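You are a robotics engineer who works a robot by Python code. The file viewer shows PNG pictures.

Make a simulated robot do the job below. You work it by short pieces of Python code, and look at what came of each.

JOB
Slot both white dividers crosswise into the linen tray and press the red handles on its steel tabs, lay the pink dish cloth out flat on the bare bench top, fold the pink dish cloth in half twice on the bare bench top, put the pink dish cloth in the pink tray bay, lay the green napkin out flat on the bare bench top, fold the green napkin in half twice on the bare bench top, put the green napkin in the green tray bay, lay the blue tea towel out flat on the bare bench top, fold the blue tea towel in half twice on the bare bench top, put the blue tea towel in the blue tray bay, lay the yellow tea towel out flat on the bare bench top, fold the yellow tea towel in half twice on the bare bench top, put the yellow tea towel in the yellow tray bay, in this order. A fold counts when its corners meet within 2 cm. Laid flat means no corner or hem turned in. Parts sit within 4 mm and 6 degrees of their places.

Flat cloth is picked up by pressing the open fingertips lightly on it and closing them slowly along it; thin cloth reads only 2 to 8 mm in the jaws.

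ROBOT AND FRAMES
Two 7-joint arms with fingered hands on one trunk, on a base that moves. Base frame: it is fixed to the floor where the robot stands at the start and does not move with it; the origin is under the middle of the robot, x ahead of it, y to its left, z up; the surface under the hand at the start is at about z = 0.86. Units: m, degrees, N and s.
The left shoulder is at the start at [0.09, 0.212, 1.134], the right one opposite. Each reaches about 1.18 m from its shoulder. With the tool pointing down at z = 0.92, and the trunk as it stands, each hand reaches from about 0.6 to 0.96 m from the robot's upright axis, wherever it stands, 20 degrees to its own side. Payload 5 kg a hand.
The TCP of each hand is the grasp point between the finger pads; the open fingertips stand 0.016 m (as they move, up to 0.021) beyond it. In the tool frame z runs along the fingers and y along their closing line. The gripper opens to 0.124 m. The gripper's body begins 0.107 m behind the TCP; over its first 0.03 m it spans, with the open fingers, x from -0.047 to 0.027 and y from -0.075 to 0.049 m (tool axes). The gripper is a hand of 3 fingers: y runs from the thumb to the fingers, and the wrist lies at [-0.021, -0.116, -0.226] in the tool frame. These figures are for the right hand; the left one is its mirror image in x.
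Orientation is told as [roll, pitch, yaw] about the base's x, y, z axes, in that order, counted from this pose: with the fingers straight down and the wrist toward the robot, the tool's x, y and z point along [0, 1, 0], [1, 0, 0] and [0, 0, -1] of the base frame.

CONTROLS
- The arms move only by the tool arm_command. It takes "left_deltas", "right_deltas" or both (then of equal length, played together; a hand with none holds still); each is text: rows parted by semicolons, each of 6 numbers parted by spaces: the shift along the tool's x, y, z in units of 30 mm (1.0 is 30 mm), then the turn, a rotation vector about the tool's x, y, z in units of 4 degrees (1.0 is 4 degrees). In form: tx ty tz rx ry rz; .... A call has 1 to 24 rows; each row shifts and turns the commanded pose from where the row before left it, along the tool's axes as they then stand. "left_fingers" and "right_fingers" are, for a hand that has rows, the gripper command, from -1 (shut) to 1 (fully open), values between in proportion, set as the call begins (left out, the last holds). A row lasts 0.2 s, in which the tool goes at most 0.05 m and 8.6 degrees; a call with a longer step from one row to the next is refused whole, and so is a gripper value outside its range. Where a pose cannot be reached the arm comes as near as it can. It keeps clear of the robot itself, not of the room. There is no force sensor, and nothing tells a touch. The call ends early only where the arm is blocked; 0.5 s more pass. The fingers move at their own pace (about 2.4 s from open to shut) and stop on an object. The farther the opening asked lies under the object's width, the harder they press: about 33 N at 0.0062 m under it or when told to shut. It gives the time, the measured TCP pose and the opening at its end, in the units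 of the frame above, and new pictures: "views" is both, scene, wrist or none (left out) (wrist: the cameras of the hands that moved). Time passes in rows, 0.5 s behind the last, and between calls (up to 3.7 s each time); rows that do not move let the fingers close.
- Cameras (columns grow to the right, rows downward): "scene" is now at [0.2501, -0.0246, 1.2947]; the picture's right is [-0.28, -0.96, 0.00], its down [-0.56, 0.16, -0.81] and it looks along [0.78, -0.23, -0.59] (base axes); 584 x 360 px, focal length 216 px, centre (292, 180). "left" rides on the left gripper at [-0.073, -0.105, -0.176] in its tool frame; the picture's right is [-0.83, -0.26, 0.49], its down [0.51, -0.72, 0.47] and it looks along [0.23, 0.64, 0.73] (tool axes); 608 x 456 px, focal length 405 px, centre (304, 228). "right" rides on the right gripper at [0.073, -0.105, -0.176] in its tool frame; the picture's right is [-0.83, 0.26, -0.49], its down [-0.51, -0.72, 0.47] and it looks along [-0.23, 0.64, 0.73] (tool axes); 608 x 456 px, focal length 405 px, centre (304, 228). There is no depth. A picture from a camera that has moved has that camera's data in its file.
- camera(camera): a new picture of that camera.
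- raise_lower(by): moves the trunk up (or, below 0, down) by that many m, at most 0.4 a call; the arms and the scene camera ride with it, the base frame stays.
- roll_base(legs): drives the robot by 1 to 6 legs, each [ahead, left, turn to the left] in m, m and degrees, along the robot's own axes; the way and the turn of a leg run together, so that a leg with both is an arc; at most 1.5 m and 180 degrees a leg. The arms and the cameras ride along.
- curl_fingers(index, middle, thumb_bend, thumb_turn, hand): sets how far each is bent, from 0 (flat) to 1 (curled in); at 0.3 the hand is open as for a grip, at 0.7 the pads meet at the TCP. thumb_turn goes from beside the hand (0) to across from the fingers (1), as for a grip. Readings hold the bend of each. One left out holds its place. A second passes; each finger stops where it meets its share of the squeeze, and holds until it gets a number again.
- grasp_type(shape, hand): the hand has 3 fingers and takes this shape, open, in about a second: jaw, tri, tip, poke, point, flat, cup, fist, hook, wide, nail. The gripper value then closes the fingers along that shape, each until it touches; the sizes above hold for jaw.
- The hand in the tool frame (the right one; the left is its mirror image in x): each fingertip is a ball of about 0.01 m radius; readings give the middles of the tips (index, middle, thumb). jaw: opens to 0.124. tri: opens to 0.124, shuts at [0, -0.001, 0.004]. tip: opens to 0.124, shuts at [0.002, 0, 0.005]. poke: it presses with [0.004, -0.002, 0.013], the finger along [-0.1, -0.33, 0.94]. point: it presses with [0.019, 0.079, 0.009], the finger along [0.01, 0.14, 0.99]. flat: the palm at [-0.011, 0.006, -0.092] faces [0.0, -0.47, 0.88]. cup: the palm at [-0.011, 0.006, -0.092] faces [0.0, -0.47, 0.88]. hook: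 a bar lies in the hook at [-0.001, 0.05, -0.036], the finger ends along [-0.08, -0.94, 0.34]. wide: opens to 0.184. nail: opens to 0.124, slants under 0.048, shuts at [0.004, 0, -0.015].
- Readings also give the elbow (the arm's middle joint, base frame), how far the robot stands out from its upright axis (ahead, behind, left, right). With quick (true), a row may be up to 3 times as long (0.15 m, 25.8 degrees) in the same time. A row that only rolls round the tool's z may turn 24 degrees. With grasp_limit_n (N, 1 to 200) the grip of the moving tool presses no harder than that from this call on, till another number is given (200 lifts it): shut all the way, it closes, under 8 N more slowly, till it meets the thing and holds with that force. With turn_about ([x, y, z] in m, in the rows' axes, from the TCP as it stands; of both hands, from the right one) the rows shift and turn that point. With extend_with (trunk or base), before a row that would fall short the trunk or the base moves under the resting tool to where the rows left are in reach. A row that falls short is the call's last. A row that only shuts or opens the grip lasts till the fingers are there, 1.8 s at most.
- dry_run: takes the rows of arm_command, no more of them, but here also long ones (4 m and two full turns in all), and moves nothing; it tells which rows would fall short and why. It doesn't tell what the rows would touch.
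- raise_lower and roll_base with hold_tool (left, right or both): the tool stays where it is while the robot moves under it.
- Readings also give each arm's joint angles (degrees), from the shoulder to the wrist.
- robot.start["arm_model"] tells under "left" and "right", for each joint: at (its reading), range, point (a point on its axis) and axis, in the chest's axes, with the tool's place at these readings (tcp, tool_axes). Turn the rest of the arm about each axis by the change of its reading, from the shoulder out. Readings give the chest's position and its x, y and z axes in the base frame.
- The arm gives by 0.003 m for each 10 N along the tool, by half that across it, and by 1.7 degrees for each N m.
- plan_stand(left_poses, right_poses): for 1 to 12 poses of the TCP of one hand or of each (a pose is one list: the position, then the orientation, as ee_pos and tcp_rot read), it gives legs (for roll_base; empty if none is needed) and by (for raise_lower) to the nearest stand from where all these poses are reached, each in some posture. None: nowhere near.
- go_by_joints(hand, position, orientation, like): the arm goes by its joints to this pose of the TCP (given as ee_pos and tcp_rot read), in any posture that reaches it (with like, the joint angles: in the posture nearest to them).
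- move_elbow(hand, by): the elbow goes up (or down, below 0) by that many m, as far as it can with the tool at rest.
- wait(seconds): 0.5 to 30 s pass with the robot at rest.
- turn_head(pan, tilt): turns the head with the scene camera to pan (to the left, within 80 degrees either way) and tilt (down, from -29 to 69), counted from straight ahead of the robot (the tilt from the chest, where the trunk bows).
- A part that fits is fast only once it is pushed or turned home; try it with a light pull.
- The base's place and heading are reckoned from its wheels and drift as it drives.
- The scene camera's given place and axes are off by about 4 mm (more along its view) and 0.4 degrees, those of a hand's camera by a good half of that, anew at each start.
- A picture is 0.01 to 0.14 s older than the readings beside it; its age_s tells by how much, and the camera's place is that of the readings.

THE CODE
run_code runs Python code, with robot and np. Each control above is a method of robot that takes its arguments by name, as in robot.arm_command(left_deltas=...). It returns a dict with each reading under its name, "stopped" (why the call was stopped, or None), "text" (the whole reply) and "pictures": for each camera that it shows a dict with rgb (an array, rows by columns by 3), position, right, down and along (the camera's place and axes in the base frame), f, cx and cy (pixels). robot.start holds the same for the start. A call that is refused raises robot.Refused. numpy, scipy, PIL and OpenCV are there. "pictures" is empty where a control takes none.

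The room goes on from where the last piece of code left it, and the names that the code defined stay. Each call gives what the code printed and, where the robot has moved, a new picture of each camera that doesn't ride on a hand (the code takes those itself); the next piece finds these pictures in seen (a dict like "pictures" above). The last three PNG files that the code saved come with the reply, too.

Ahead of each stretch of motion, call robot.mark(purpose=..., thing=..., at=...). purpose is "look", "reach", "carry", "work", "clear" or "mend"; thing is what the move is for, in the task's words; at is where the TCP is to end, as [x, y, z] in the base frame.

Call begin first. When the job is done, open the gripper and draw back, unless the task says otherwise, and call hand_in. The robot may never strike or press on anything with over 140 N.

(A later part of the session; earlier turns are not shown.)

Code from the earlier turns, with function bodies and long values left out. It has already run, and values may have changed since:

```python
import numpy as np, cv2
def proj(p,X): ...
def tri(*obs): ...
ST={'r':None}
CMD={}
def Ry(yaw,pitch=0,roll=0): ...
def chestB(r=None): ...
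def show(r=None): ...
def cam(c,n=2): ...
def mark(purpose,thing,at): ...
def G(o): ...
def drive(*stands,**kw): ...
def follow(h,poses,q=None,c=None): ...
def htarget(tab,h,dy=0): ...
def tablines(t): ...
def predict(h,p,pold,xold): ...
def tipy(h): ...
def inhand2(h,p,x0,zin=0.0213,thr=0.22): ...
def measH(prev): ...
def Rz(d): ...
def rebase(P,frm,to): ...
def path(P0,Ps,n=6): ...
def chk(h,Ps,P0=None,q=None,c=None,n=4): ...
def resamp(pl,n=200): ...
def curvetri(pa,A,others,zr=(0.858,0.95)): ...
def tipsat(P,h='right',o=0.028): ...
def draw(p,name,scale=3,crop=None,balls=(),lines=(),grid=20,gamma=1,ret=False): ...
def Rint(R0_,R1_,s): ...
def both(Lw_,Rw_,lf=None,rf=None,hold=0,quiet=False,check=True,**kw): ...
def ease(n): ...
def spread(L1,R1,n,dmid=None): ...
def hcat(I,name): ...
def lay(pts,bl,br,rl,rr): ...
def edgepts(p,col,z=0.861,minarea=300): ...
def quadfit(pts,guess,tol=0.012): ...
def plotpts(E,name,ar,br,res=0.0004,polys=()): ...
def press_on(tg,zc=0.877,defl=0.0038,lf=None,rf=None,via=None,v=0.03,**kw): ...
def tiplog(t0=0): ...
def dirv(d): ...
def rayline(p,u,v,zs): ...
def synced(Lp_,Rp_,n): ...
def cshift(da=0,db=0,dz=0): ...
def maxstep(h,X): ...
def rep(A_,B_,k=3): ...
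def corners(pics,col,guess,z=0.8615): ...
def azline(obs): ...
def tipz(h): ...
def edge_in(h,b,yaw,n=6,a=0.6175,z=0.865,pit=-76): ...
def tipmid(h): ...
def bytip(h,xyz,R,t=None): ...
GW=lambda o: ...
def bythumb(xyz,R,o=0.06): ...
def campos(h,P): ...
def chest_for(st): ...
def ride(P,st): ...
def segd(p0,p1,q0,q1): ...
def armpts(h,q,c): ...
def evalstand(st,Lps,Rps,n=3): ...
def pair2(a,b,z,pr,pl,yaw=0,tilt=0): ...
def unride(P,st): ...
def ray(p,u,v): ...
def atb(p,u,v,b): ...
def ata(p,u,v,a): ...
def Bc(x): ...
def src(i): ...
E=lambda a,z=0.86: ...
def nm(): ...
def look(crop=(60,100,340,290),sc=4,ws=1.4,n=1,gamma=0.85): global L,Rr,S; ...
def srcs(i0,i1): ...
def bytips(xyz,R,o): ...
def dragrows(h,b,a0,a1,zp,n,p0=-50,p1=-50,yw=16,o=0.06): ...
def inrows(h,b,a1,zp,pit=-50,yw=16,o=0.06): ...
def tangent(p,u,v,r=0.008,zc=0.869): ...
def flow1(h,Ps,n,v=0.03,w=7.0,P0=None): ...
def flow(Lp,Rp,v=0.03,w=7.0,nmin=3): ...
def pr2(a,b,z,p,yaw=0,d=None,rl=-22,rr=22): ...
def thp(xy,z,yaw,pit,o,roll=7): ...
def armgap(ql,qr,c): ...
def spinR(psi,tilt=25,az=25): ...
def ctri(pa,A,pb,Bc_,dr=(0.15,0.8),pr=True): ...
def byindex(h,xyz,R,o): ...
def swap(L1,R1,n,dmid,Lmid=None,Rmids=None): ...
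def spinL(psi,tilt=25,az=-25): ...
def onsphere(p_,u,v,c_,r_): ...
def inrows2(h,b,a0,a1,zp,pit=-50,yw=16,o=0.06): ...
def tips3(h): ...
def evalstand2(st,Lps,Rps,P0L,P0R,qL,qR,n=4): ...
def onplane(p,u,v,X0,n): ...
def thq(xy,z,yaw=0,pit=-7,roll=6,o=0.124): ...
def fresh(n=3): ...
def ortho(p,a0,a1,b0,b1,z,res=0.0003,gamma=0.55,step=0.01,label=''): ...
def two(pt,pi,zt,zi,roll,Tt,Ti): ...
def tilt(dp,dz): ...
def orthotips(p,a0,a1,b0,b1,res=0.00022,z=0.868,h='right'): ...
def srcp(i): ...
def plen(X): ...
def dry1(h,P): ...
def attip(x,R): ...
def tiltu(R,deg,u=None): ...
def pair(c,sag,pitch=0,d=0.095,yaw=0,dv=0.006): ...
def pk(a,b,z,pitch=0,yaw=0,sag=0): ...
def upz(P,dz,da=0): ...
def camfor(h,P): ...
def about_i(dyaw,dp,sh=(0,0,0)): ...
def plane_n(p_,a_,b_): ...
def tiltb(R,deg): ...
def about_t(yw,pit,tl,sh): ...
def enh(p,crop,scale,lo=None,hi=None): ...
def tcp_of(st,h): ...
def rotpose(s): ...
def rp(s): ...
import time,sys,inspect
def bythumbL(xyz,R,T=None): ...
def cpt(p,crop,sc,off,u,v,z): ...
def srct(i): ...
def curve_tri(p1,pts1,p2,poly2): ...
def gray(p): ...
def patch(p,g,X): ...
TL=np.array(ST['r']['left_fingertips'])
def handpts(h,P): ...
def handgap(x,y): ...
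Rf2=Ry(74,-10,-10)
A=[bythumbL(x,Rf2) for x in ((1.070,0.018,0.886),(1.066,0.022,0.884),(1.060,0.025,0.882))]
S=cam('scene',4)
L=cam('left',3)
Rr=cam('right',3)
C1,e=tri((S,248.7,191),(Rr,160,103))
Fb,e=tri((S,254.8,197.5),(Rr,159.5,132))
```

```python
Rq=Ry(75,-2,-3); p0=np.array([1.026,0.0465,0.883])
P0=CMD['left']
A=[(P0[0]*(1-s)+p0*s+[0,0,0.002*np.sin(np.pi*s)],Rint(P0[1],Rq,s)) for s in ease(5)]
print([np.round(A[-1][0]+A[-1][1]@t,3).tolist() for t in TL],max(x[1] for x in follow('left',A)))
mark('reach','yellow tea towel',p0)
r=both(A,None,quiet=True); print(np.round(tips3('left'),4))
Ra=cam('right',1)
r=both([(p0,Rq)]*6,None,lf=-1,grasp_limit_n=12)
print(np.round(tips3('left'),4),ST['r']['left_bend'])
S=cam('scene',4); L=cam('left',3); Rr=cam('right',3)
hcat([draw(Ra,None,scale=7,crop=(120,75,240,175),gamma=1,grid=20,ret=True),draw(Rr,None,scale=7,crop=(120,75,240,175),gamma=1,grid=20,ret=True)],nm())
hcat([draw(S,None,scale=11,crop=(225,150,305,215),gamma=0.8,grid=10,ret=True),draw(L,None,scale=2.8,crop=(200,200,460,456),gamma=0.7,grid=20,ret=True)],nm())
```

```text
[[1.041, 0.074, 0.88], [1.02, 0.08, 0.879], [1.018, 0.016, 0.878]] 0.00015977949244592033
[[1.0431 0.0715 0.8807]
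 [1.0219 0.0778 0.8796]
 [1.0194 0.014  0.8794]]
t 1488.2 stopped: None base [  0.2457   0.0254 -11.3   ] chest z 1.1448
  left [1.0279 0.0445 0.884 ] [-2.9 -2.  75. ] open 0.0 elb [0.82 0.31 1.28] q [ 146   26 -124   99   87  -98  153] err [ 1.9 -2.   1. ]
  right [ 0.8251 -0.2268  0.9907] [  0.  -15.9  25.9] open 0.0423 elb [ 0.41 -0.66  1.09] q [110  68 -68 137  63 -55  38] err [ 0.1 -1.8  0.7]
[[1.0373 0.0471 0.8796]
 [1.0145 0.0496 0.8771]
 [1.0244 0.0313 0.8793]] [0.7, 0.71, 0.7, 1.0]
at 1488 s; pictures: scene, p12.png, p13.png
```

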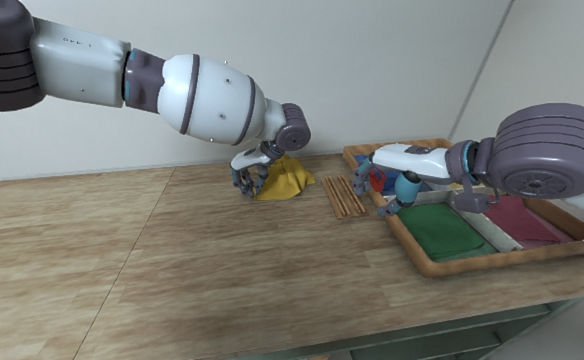

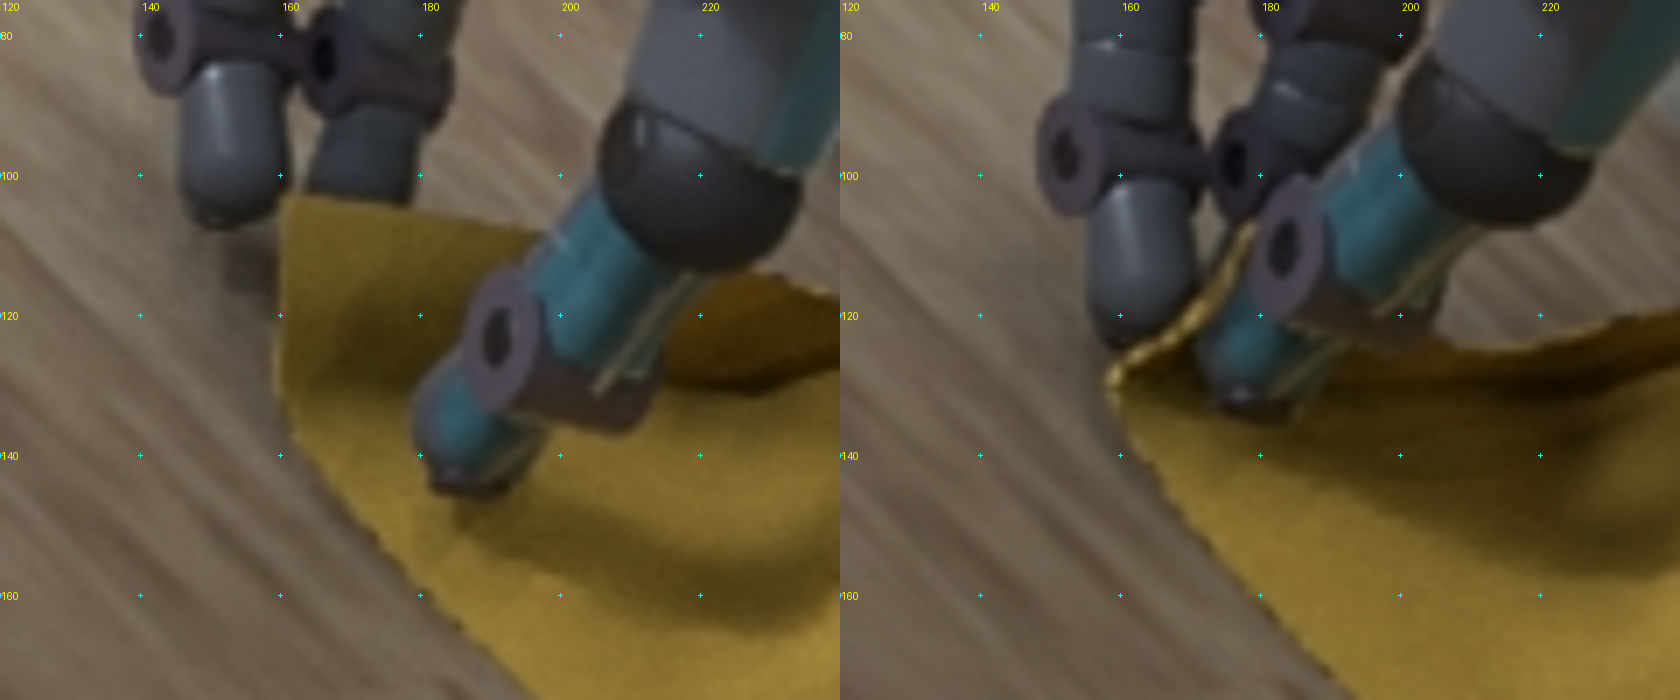

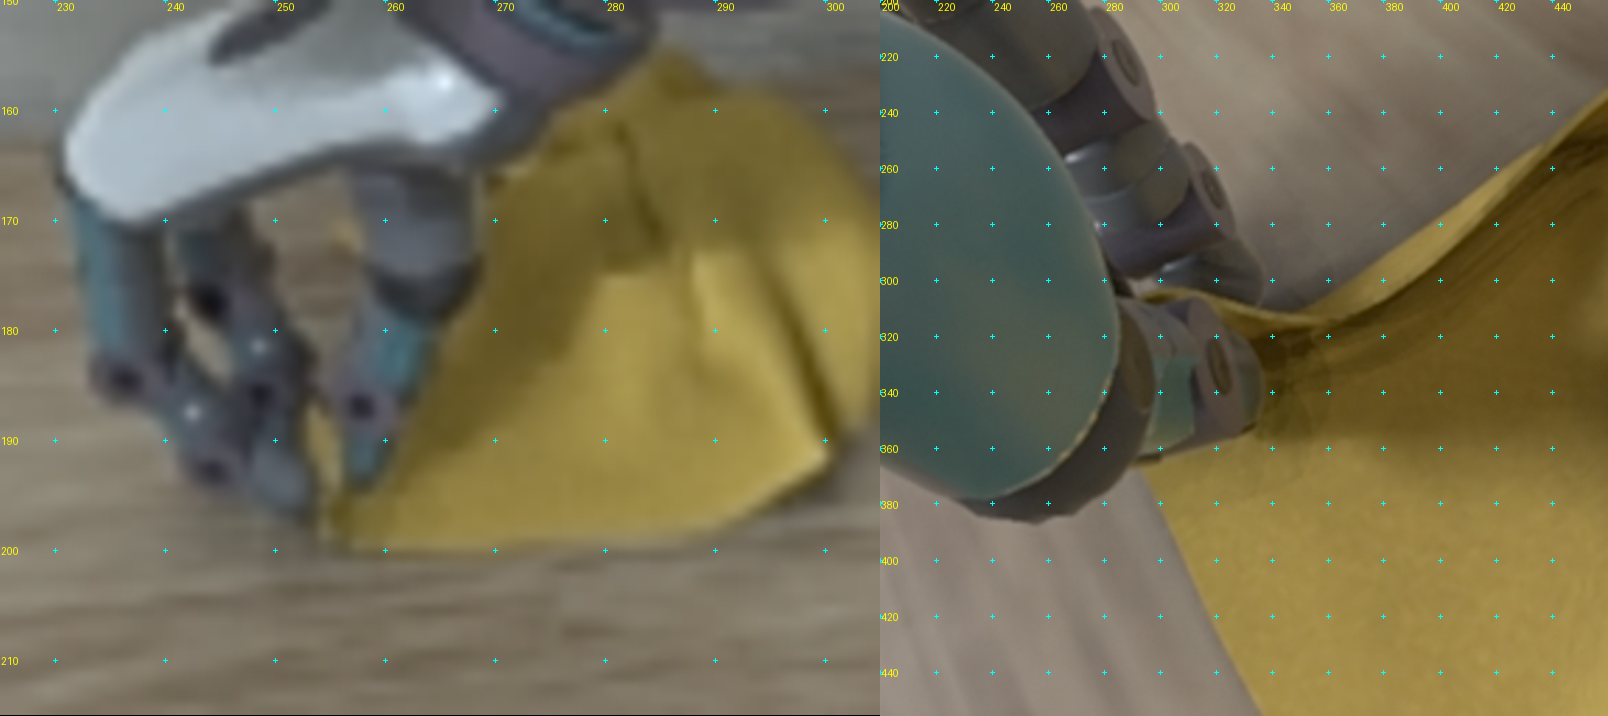

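```python
print(sys._getframe().f_code.co_filename)
Lp=[(np.array([1.024,0.040,0.93]),Ry(70,-3,-3)),(np.array([1.005,0.018,1.03]),Ry(42,-7,-2)),(np.array([0.975,0.0,1.15]),Ry(8,-13,0)),(np.array([0.935,-0.012,1.29]),Ry(-18,-21,0)),(np.array([0.895,-0.022,1.41]),Ry(-32,-28,0)),(np.array([0.872,-0.027,1.485]),Ry(-38,-31,0))]
Rp=[(np.array([0.85,-0.28,1.03]),Ry(18,-12,18)),(np.array([0.905,-0.34,1.07]),Ry(6,-5,46))]
A,B=flow(Lp,Rp,v=0.034,w=6.5)
FL=follow('left',A); FR=follow('right',B)
print(len(A),maxstep('left',A),'err',max(x[1] for x in FL+FR),'elbR',min(x[2][1] for x in FR),'armgap',round(min(armgap(x[0],y[0],chestB()) for x,y in zip(FL,FR)),3),'hands',min(handgap(x,y) for x,y in zip(A,B)))
print([(round(float(handpts('left',P)[:,0].max()),3),round(float(handpts('left',P)[:,2].max()),3)) for P in A[::2]],np.round(handpts('right',B[-1]),2).tolist())
print([np.round(x[0]).astype(int).tolist() for x in FL[::5]])
```

```text
code695
26 (np.float64(0.035), np.float64(6.7)) err 0.00019858242081527685 elbR -0.6724530744555532 armgap 0.244 hands 0.2336284016731959
[(1.054, 1.119), (1.041, 1.155), (1.018, 1.19), (1.01, 1.222), (1.0, 1.254), (0.99, 1.29), (0.977, 1.336), (0.961, 1.388), (0.941, 1.443), (0.921, 1.493), (0.903, 1.536), (0.888, 1.574), (0.876, 1.606)] [[0.9, -0.34, 1.07], [0.91, -0.4, 1.13], [0.86, -0.46, 1.16], [0.8, -0.53, 1.2], [0.79, -0.43, 1.23]]
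[[147, 26, -124, 100, 86, -98, 152], [156, 28, -122, 107, 82, -97, 136], [165, 34, -118, 117, 73, -88, 112], [169, 46, -105, 120, 73, -77, 80], [169, 50, -89, 116, 82, -70, 57], [170, 48, -79, 108, 90, -69, 45]]
at 1488 s; pictures: none, as the robot has not moved
```

```python
mark('carry','yellow tea towel',Lp[-1][0])
r=both(A,B,hold=2,grasp_limit_n=15)
look(crop=(180,0,440,260),sc=4,ws=1.3,n=1,gamma=0.8)
```

```text
t 1495.2 stopped: None base [  0.2457   0.0255 -11.3   ] chest z 1.1434
  left [ 0.8741 -0.0248  1.485 ] [ -0.2 -31.  -38. ] open 0.0 elb [0.74 0.46 1.33] q [152  44 -56 108  81 -83  44] err [2.1 2.2 0. ]
  right [ 0.9037 -0.3422  1.0694] [45.8 -5.   6. ] open 0.0423 elb [ 0.39 -0.67  1.1 ] q [107  70 -61 107 116 -50  25] err [-1.3 -2.2 -0.6]
at 1497 s; pictures: scene, p14.png, p15.png
```

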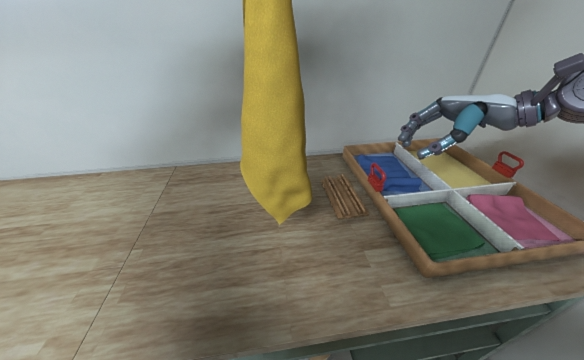

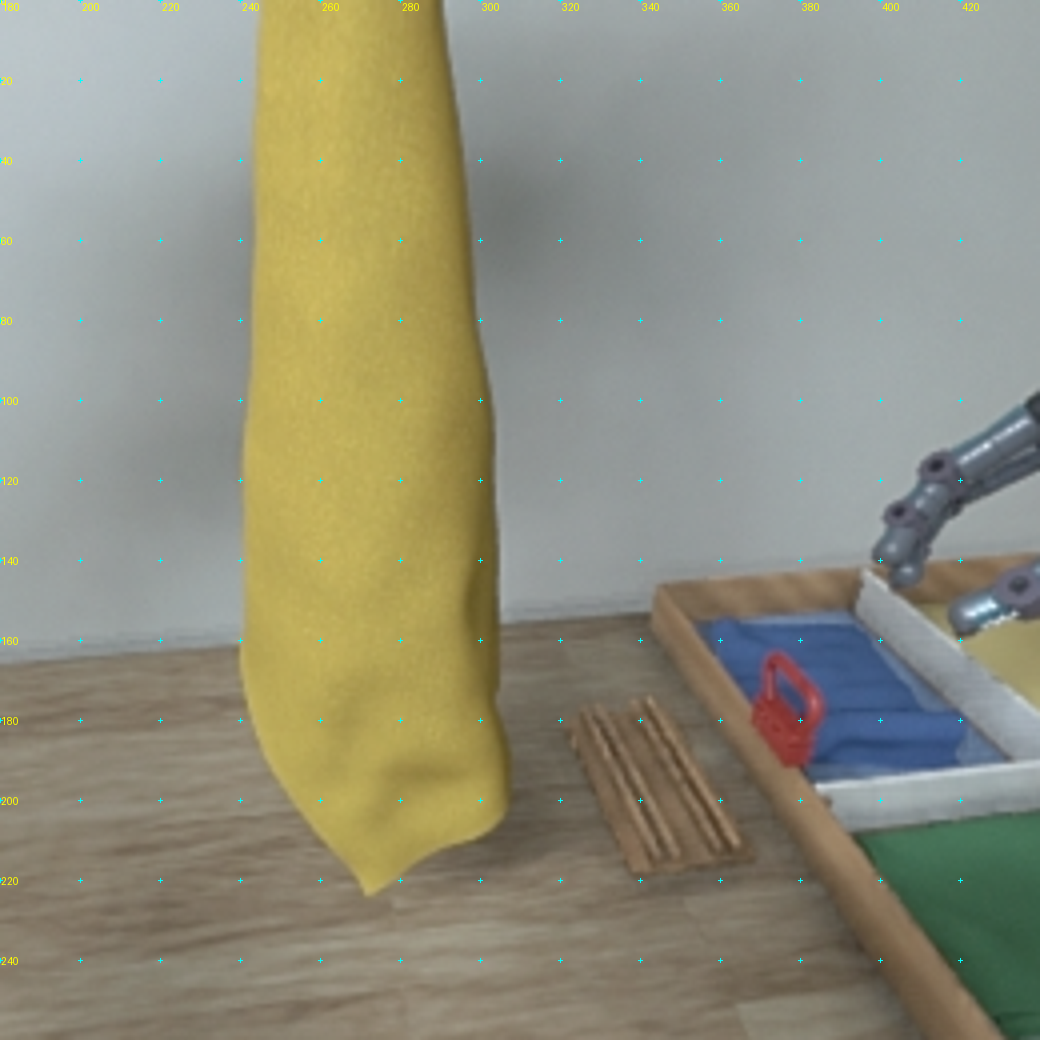

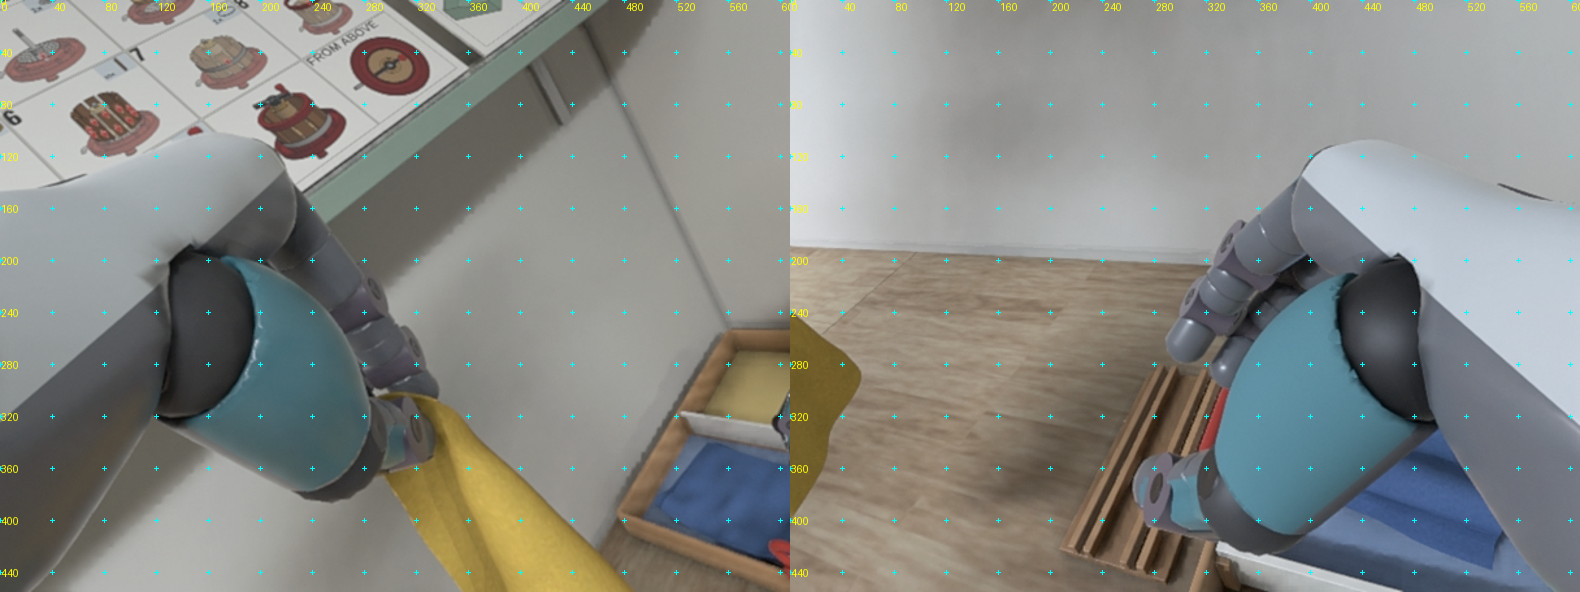

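```python
S_h1,R_h1=S,Rr
mark('carry','yellow tea towel',[0.605,0.49,1.485])
r=drive((-0.02,0.42,0))
S=cam('scene',2); Rr=cam('right',2); L=cam('left',2); show()
draw(S,nm(),scale=4,crop=(180,0,440,280),gamma=0.8,grid=20)
hcat([draw(L,None,scale=1.4,gamma=0.8,grid=40,ret=True),draw(Rr,None,scale=1.4,gamma=0.8,grid=40,ret=True)],nm())
```

```text
t 1501.5 stopped: None base [-0.0186  0.4221 -0.    ] chest z 1.1444
  left [0.6067 0.4978 1.4851] [ -0.4 -31.  -26.8] open 0.0 elb [0.39 0.94 1.33] q [152  44 -56 108  81 -83  44] err [0. 0. 0.]
  right [0.6996 0.1921 1.0705] [45.7 -5.1 17.4] open 0.0423 elb [ 0.26 -0.23  1.1 ] q [107  70 -61 107 116 -50  25] err [0. 0. 0.]
t 1501.5 stopped: None base [-0.0186  0.4221 -0.    ] chest z 1.1444
  left [0.6067 0.4978 1.4851] [ -0.4 -31.  -26.8] open 0.0 elb [0.39 0.94 1.33] q [152  44 -56 108  81 -83  44] err [0. 0. 0.]
  right [0.6996 0.1921 1.0705] [45.7 -5.1 17.4] open 0.0423 elb [ 0.26 -0.23  1.1 ] q [107  70 -61 107 116 -50  25] err [0. 0. 0.]
at 1504 s; pictures: scene, p16.png, p17.png
```

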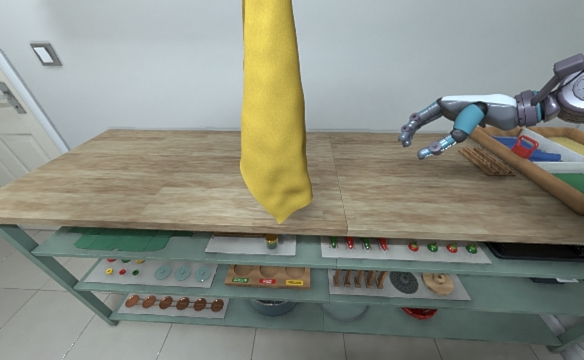

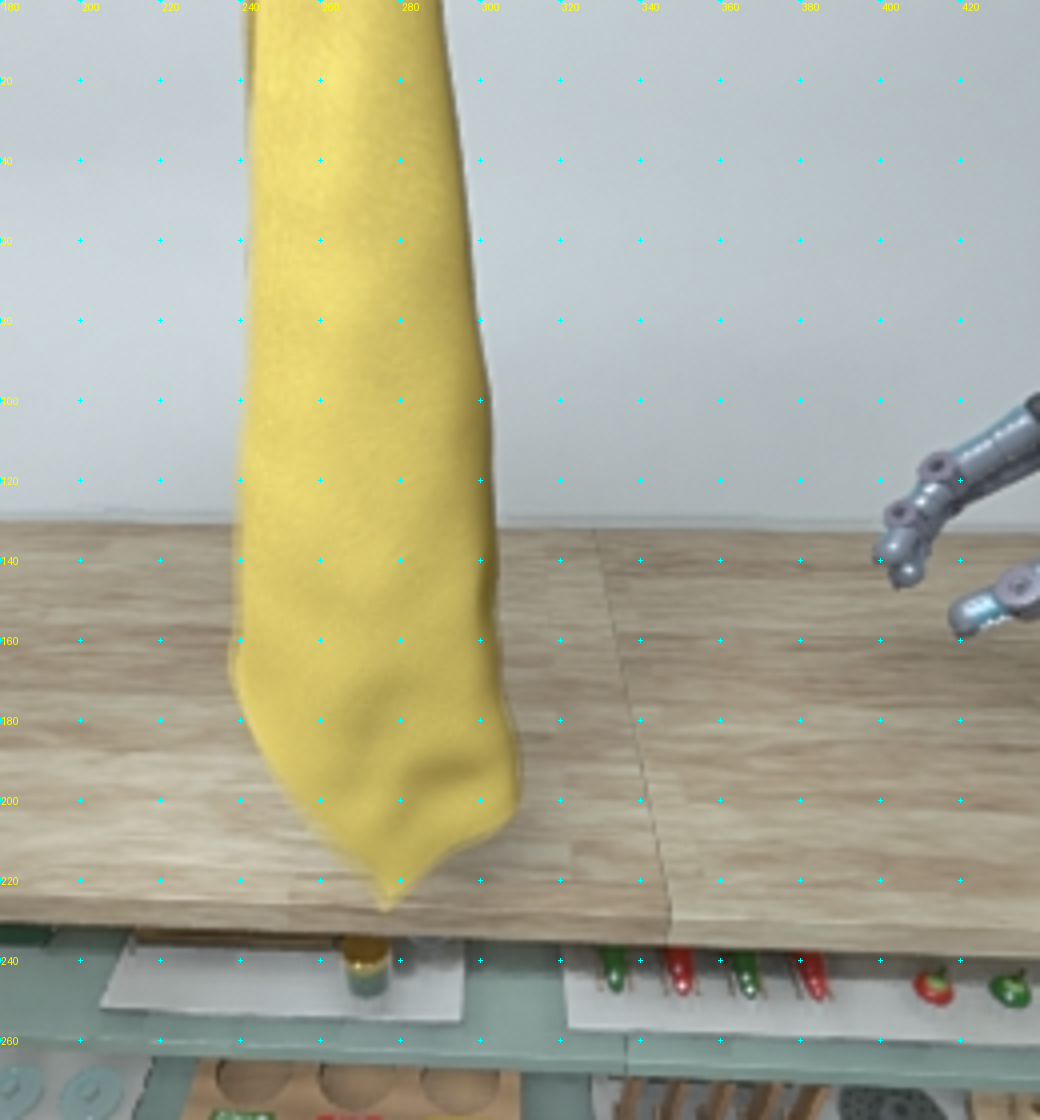

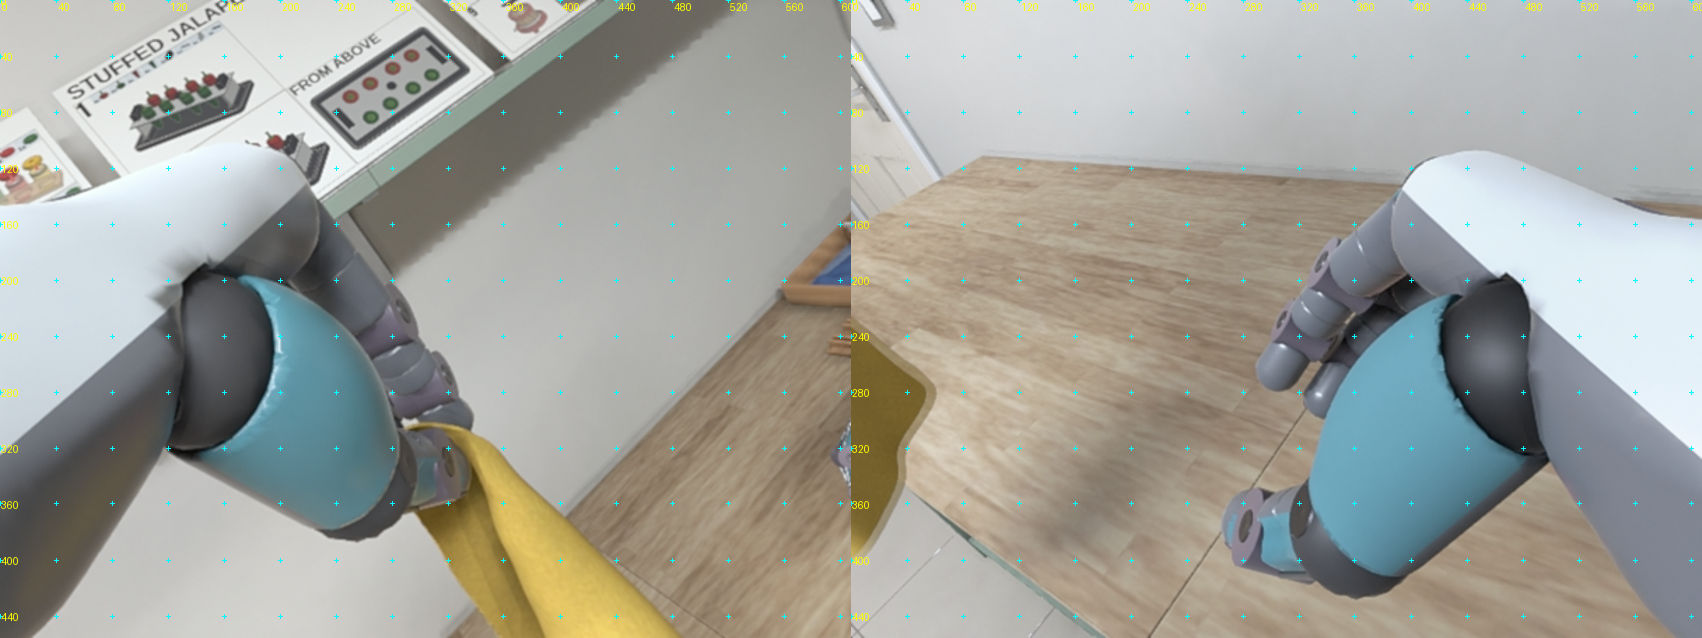

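```python
for z_,psi,pit in ((1.44,-140,-9),(1.44,-130,-12),(1.43,-140,-9),(1.42,-145,-9)):
    Lp=[(np.array([0.606,0.50,1.475]),Ry(-60,-24,2)),(np.array([0.603,0.505,(z_+1.475)/2]),Ry(-100,-15,5)),(np.array([0.60,0.51,z_]),Ry(psi,pit,6))]
    oL=follow('left',path(CMD['left'],Lp,6))
    print(z_,psi,round(float(max(x[1] for x in oL)),4),[np.round(x[0]).astype(int).tolist() for x in oL[5::6]],np.round(oL[-1][2],2))
```

```text
1.44 -140 0.0001 [[144, 41, -49, 95, 106, -80, 8], [140, 31, -44, 77, 126, -99, -27], [154, 27, -74, 63, 157, -114, -68]] [0.44 0.82 1.37]
1.44 -130 0.0 [[144, 41, -49, 95, 106, -80, 8], [140, 31, -44, 77, 126, -99, -27], [141, 24, -46, 67, 139, -114, -48]] [0.49 0.81 1.29]
1.43 -140 0.0001 [[144, 41, -49, 95, 106, -80, 8], [140, 31, -44, 78, 126, -99, -27], [152, 27, -70, 65, 154, -114, -66]] [0.45 0.82 1.35]
1.42 -145 0.0001 [[144, 41, -49, 95, 106, -80, 8], [139, 31, -44, 79, 126, -98, -27], [158, 28, -84, 64, 162, -114, -76]] [0.43 0.83 1.38]
at 1504 s; pictures: none, as the robot has not moved
```

```python
Lp=[(np.array([0.606,0.50,1.475]),Ry(-60,-24,2)),(np.array([0.603,0.505,1.455]),Ry(-100,-15,5)),(np.array([0.60,0.51,1.44]),Ry(-135,-10,6))]
Rp=[(np.array([0.712,0.245,1.025]),Ry(26,-3,66)),(np.array([0.715,0.315,0.995]),Ry(34,-2,78))]
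A,B=flow(Lp,Rp,v=0.03,w=6.2); print(len(A)); rep(A,B,8)
FL=follow('left',A); FR=follow('right',B); print('armgap',round(min(armgap(x[0],y[0],chestB()) for x,y in zip(FL,FR)),3))
mark('reach','yellow tea towel',[0.63,0.46,1.0])
r=both(A,B,rf=G(0.036),hold=4)
S=cam('scene',1); Rr=cam('right',1); L=cam('left',1)
hcat([draw(S,None,scale=3.5,crop=(200,0,400,260),gamma=0.8,grid=20,ret=True),draw(Rr,None,scale=2,crop=(0,0,450,456),gamma=0.7,grid=20,ret=True)],nm())
```

```text
22
left step (np.float64(0.003), np.float64(6.1)) [[151, 44, -56, 107, 83, -81, 41], [142, 39, -47, 91, 112, -83, -1], [139, 26, -42, 72, 132, -108, -38], [147, 26, -58, 65, 147, -114, -57]] e 0.0
right step (np.float64(0.009), np.float64(2.2)) [[106, 70, -61, 106, 117, -50, 24], [99, 65, -59, 100, 131, -50, 14], [93, 56, -57, 93, 142, -54, 7], [91, 51, -57, 90, 145, -56, 5]] e 0.0002
armgap 0.423
t 1510.9 stopped: None base [-0.0186  0.4221 -0.    ] chest z 1.1463
  left [0.6013 0.5093 1.4402] [   5.9   -9.8 -134.7] open 0.0 elb [0.48 0.81 1.32] q [ 145   25  -56   65  145 -115  -56] err [ 1.3 -0.7  0.2]
  right [0.7155 0.3148 0.995 ] [78.2 -2.1 34. ] open 0.036 elb [ 0.35 -0.15  0.98] q [ 91  51 -57  91 146 -56   5] err [ 0.5 -0.2  0. ]
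at 1512 s; pictures: scene, p18.png
```

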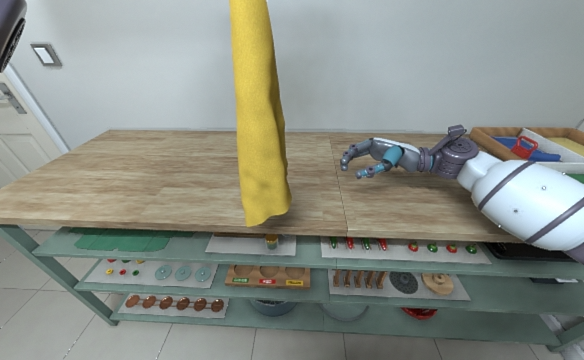

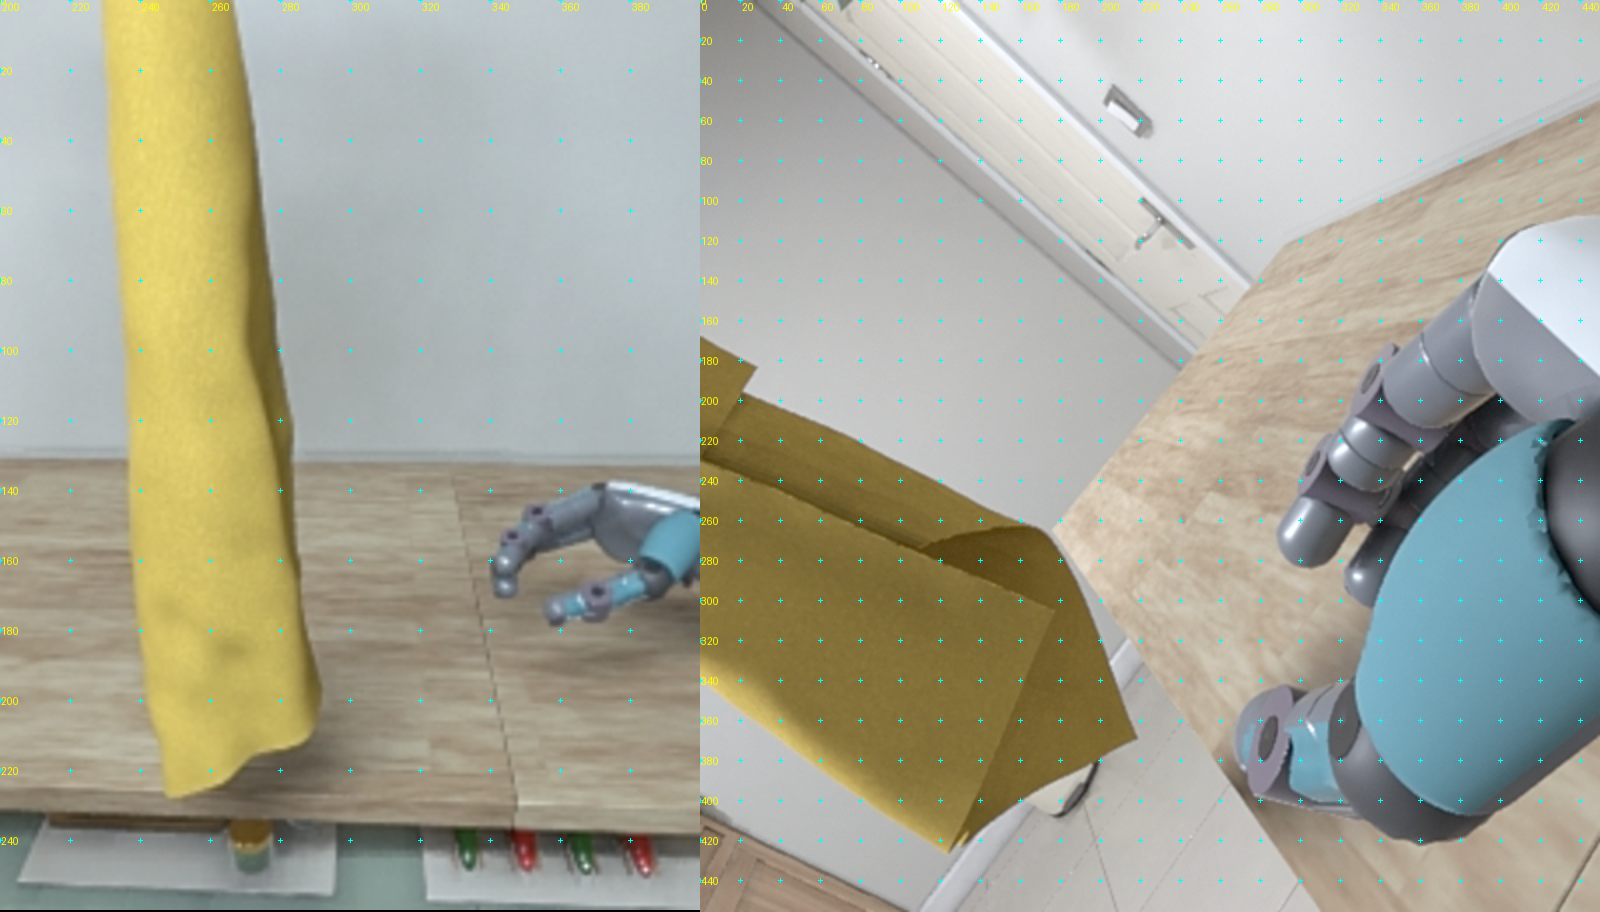

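```python
Ra=cam('right',2); Sa=cam('scene',2); pin=np.mean(tipz('left'),0)
hcat([enh(Ra,(100,240,240,440),4),enh(Ra,(0,160,140,300),4)],nm())
d=ray(Ra,177,304); print(np.round(pin,3),np.round(Ra['position'],3),np.round(d,3))
for t in np.arange(0.26,0.47,0.03):
    X=Ra['position']+t*d; print(round(t,2),np.round(X,3),round(float(np.linalg.norm(X-pin)),3),np.round(proj(Sa,X)))
print('C4',tri((Ra,219,369),(Sa,247.5,227.5)),'fold',tri((Ra,125,426),(Sa,289,211)))
_,B=flow(None,[(np.array([0.728,0.385,0.994]),Ry(50,-2,78)),(np.array([0.722,0.435,0.994]),Ry(66,-2,78))],v=0.02,w=5); rep(None,B,10)
```

```text
[0.604 0.508 1.436] [0.711 0.125 1.097] [-0.154  0.96  -0.233]
0.26 [0.671 0.375 1.037] 0.426 [332. 162.]
0.29 [0.667 0.404 1.03 ] 0.424 [320. 165.]
0.32 [0.662 0.433 1.023] 0.424 [307. 168.]
0.35 [0.657 0.461 1.016] 0.426 [295. 171.]
0.38 [0.653 0.49  1.009] 0.43 [282. 174.]
0.41 [0.648 0.519 1.002] 0.436 [270. 177.]
0.44 [0.644 0.548 0.995] 0.444 [258. 180.]
C4 (array([0.5978, 0.5796, 0.8915]), [array([1.8, 8.5]), array([-1.4, -3.6])]) fold (array([0.5556, 0.4661, 0.9849]), [array([0. , 0.1]), array([-0., -0.])])
right step (np.float64(0.018), np.float64(4.5)) [[92, 49, -57, 89, 145, -58, 5], [102, 26, -63, 64, 146, -87, -2]] e 0.0002
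at 1518 s; pictures: p19.png
```

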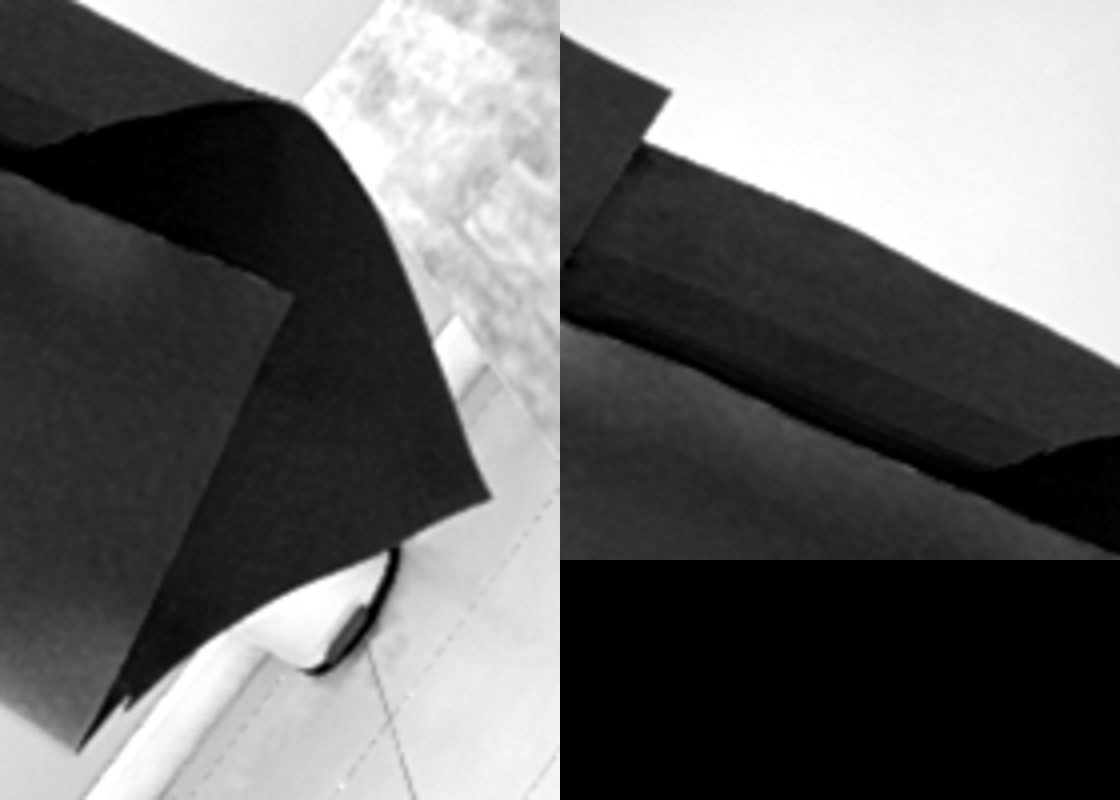

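```python
mark('reach','yellow tea towel',[0.635,0.51,1.02])
r=both(None,B,hold=1)
S=cam('scene',1); Rr=cam('right',1); Rb=Rr
Ca=(100+293/4,240+295/4); d=ray(Ra,*Ca)
hcat([draw(S,None,scale=3.5,crop=(200,0,400,260),gamma=0.8,grid=20,ret=True),draw(Rr,None,scale=2,crop=(0,0,450,456),gamma=0.6,grid=20,ret=True,lines=[[Ra['position']+t*d for t in (0.32,0.46)]])],nm())
enh(Rr,(60,160,300,456),3).save(nm())
```

```text
t 1520.9 stopped: None base [-0.0186  0.4221 -0.    ] chest z 1.1445
  left [0.6012 0.5089 1.4402] [   5.9   -9.8 -134.7] open 0.0 elb [0.48 0.81 1.32] q [ 146   25  -55   65  145 -115  -56] err [ 1.2 -1.1  0.2]
  right [0.723  0.4347 0.9925] [78.  -2.3 66.1] open 0.036 elb [0.49 0.04 0.97] q [100  25 -59  64 143 -88  -1] err [ 1.  -0.3 -1.5]
at 1522 s; pictures: scene, p20.png, p21.png
```

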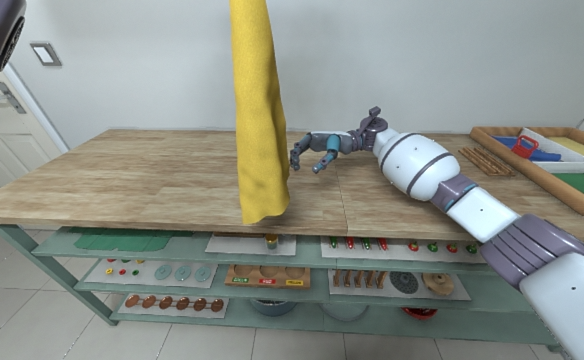

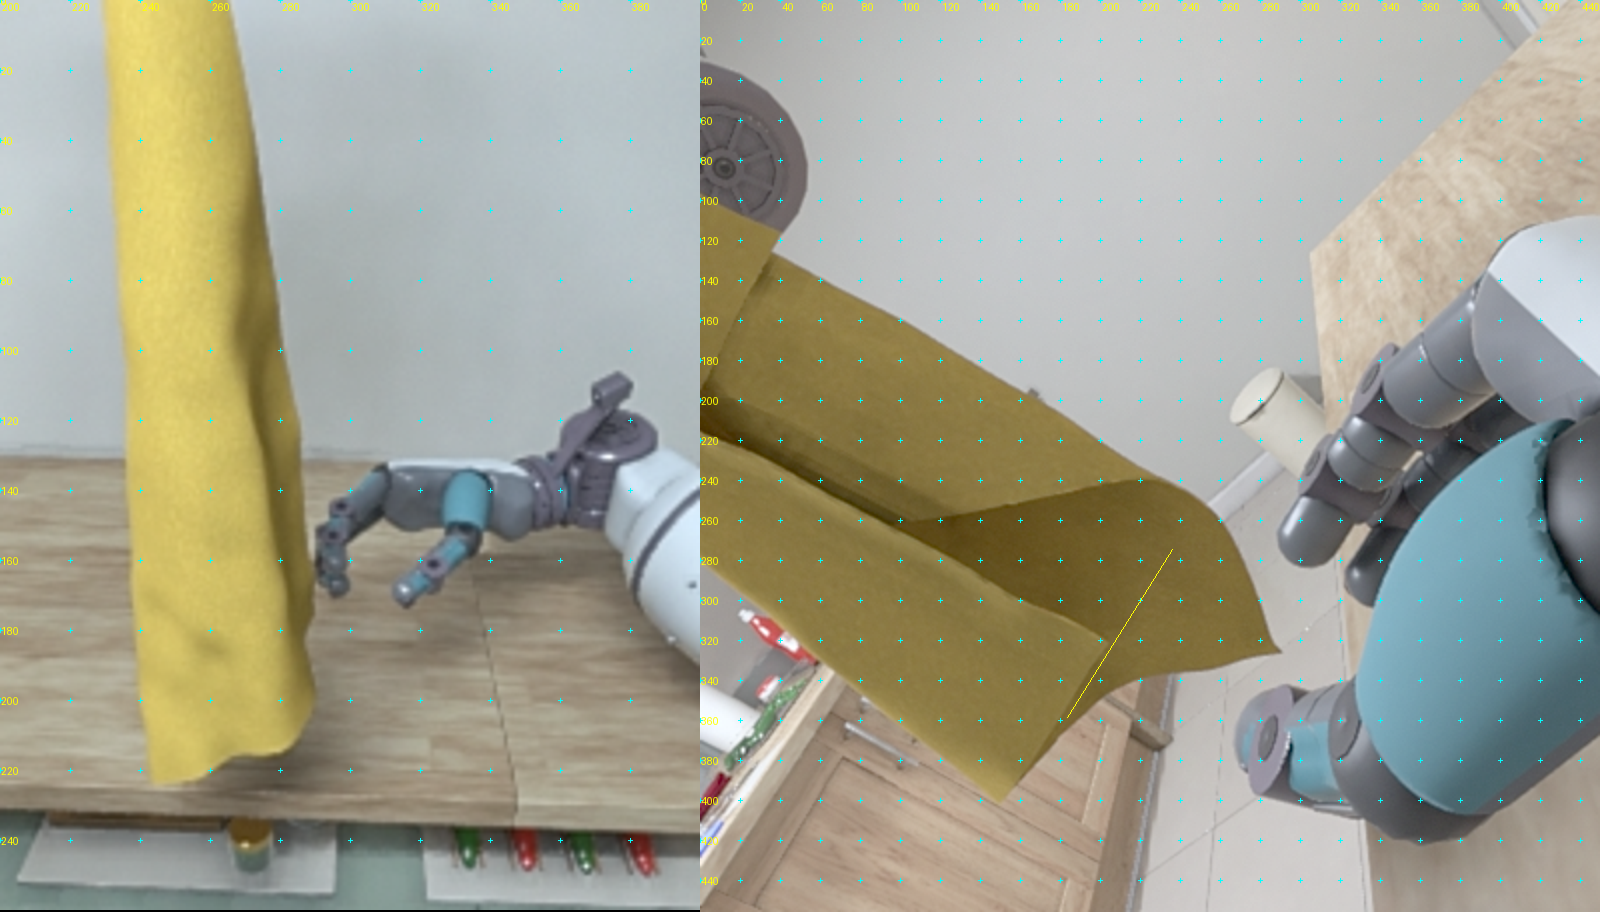

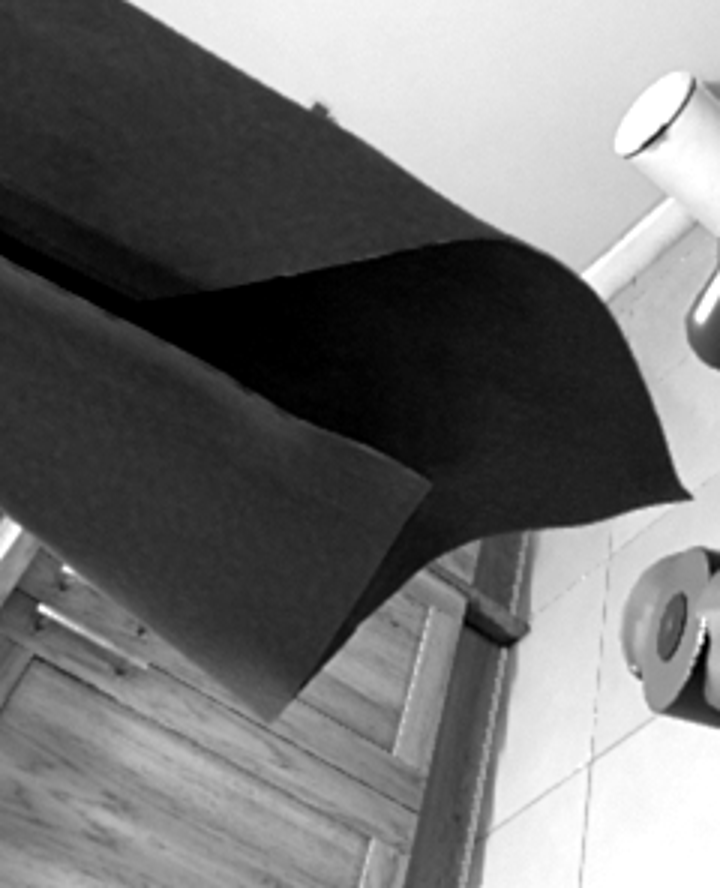

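```python
seq=[cam('right',1) for _ in range(6)]
hcat([enh(p,(140,270,230,410),3) for p in seq],nm())
print('C3',tri((Ra,*Ca),(Rb,203.7,321.7)),'fold',tri((Ra,119.5,428),(Rb,151,400.5)),'C4',tri((Ra,223,364),(Rb,291,325.5)))
H7=curve_tri(Rb,[(180,307),(160,298),(130,280),(100,263),(50,238),(192,340),(180,361),(165,384)],Ra,[(0,238),(60,262),(100,281),(140,301),(173.2,313.7),(160,343),(140,387),(119.5,428)])
```

```text
C3 (array([0.6472, 0.4729, 1.0109]), [array([-0.9, -0.4]), array([1.1, 0.7])]) fold (array([0.5441, 0.4836, 0.9834]), [array([-1.7, -0.5]), array([1.6, 1. ])]) C4 (array([0.6111, 0.5816, 0.8995]), [array([-0.5, -0.1]), array([0.6, 0.3])])
(180, 307) [150.2 304.9] [0.6423 0.4772 1.0288] 0.4
(160, 298) [135.4 298.7] [0.6401 0.4762 1.0421] 0.6
(130, 280) [110.1 286. ] [0.6374 0.4775 1.0635] 0.1
(100, 263) [ 84.7 273.7] [0.6347 0.4783 1.0837] 0.5
(50, 238) [ 44.3 255.7] [0.6299 0.4776 1.1139] 0.6
(192, 340) [171.2 312.9] [0.6513 0.4496 1.0176] 0.0
(180, 361) [119.5 428. ] [0.5051 0.5678 0.9548] 0.0
(165, 384) [171.2 312.9] [0.659  0.4079 1.0277] 0.2
at 1528 s; pictures: p22.png
```

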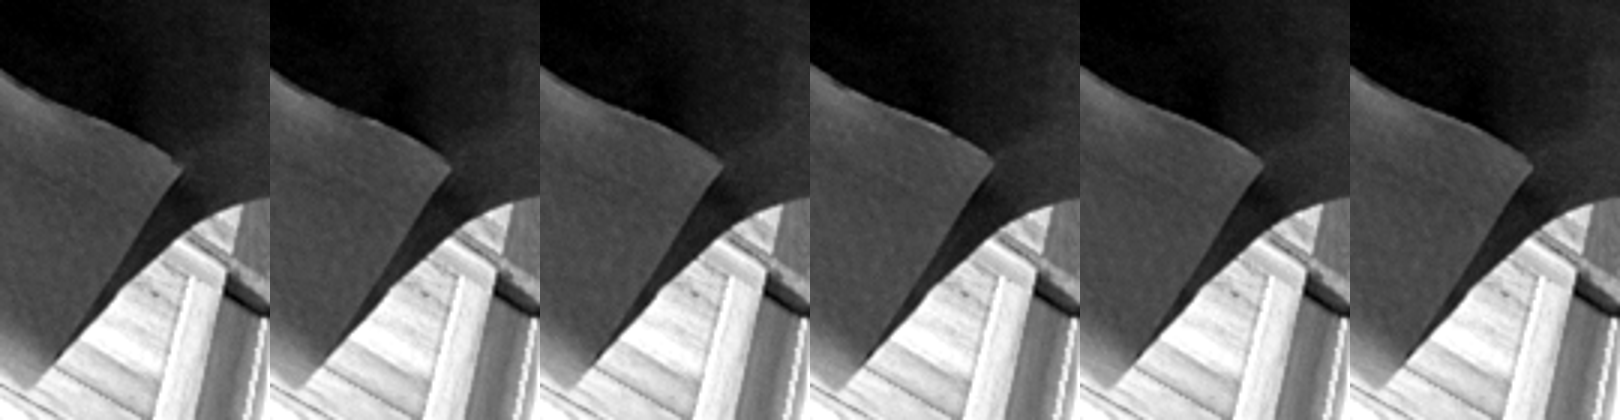

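```python
Rb=seq[-1]
Ps=[(np.array([0.714,0.462,1.016]),Ry(79,-2,77)),(np.array([0.690,0.473,1.030]),Ry(87,-2,76)),(np.array([0.672,0.474,1.031]),Ry(88,-2,76))]
_,B=flow(None,Ps,v=0.016,w=5); rep(None,B,10)
mark('reach','yellow tea towel',[0.628,0.473,1.021])
r=both(None,B,hold=1)
Rr=cam('right',1); S=cam('scene',1); Rc=Rr; print(np.round(tips3('right'),3))
hcat([draw(S,None,scale=3,crop=(200,0,400,260),gamma=0.8,grid=20,ret=True),draw(Rr,None,scale=3,crop=(120,170,400,456),gamma=0.6,grid=20,balls=[np.r_[0.646,0.471,1.010,0.002]],ret=True)],nm())
```

```text
right step (np.float64(0.014), np.float64(4.2)) [[101, 23, -59, 62, 143, -91, -1], [105, 16, -61, 59, 145, -104, -2]] e 0.0001
t 1531.0 stopped: None base [-0.0186  0.4221 -0.    ] chest z 1.144
  left [0.6014 0.5093 1.4401] [   5.9   -9.9 -134.7] open 0.0 elb [0.48 0.81 1.32] q [ 146   25  -55   65  146 -115  -56] err [ 1.4 -0.7  0.1]
  right [0.6724 0.473  1.0317] [76.  -2.1 87.8] open 0.036 elb [0.52 0.11 1.  ] q [ 105   16  -61   59  145 -104   -2] err [ 0.4 -1.   0.7]
[[0.666 0.5   1.039]
 [0.674 0.501 1.016]
 [0.667 0.444 1.03 ]]
at 1532 s; pictures: scene, p23.png
```

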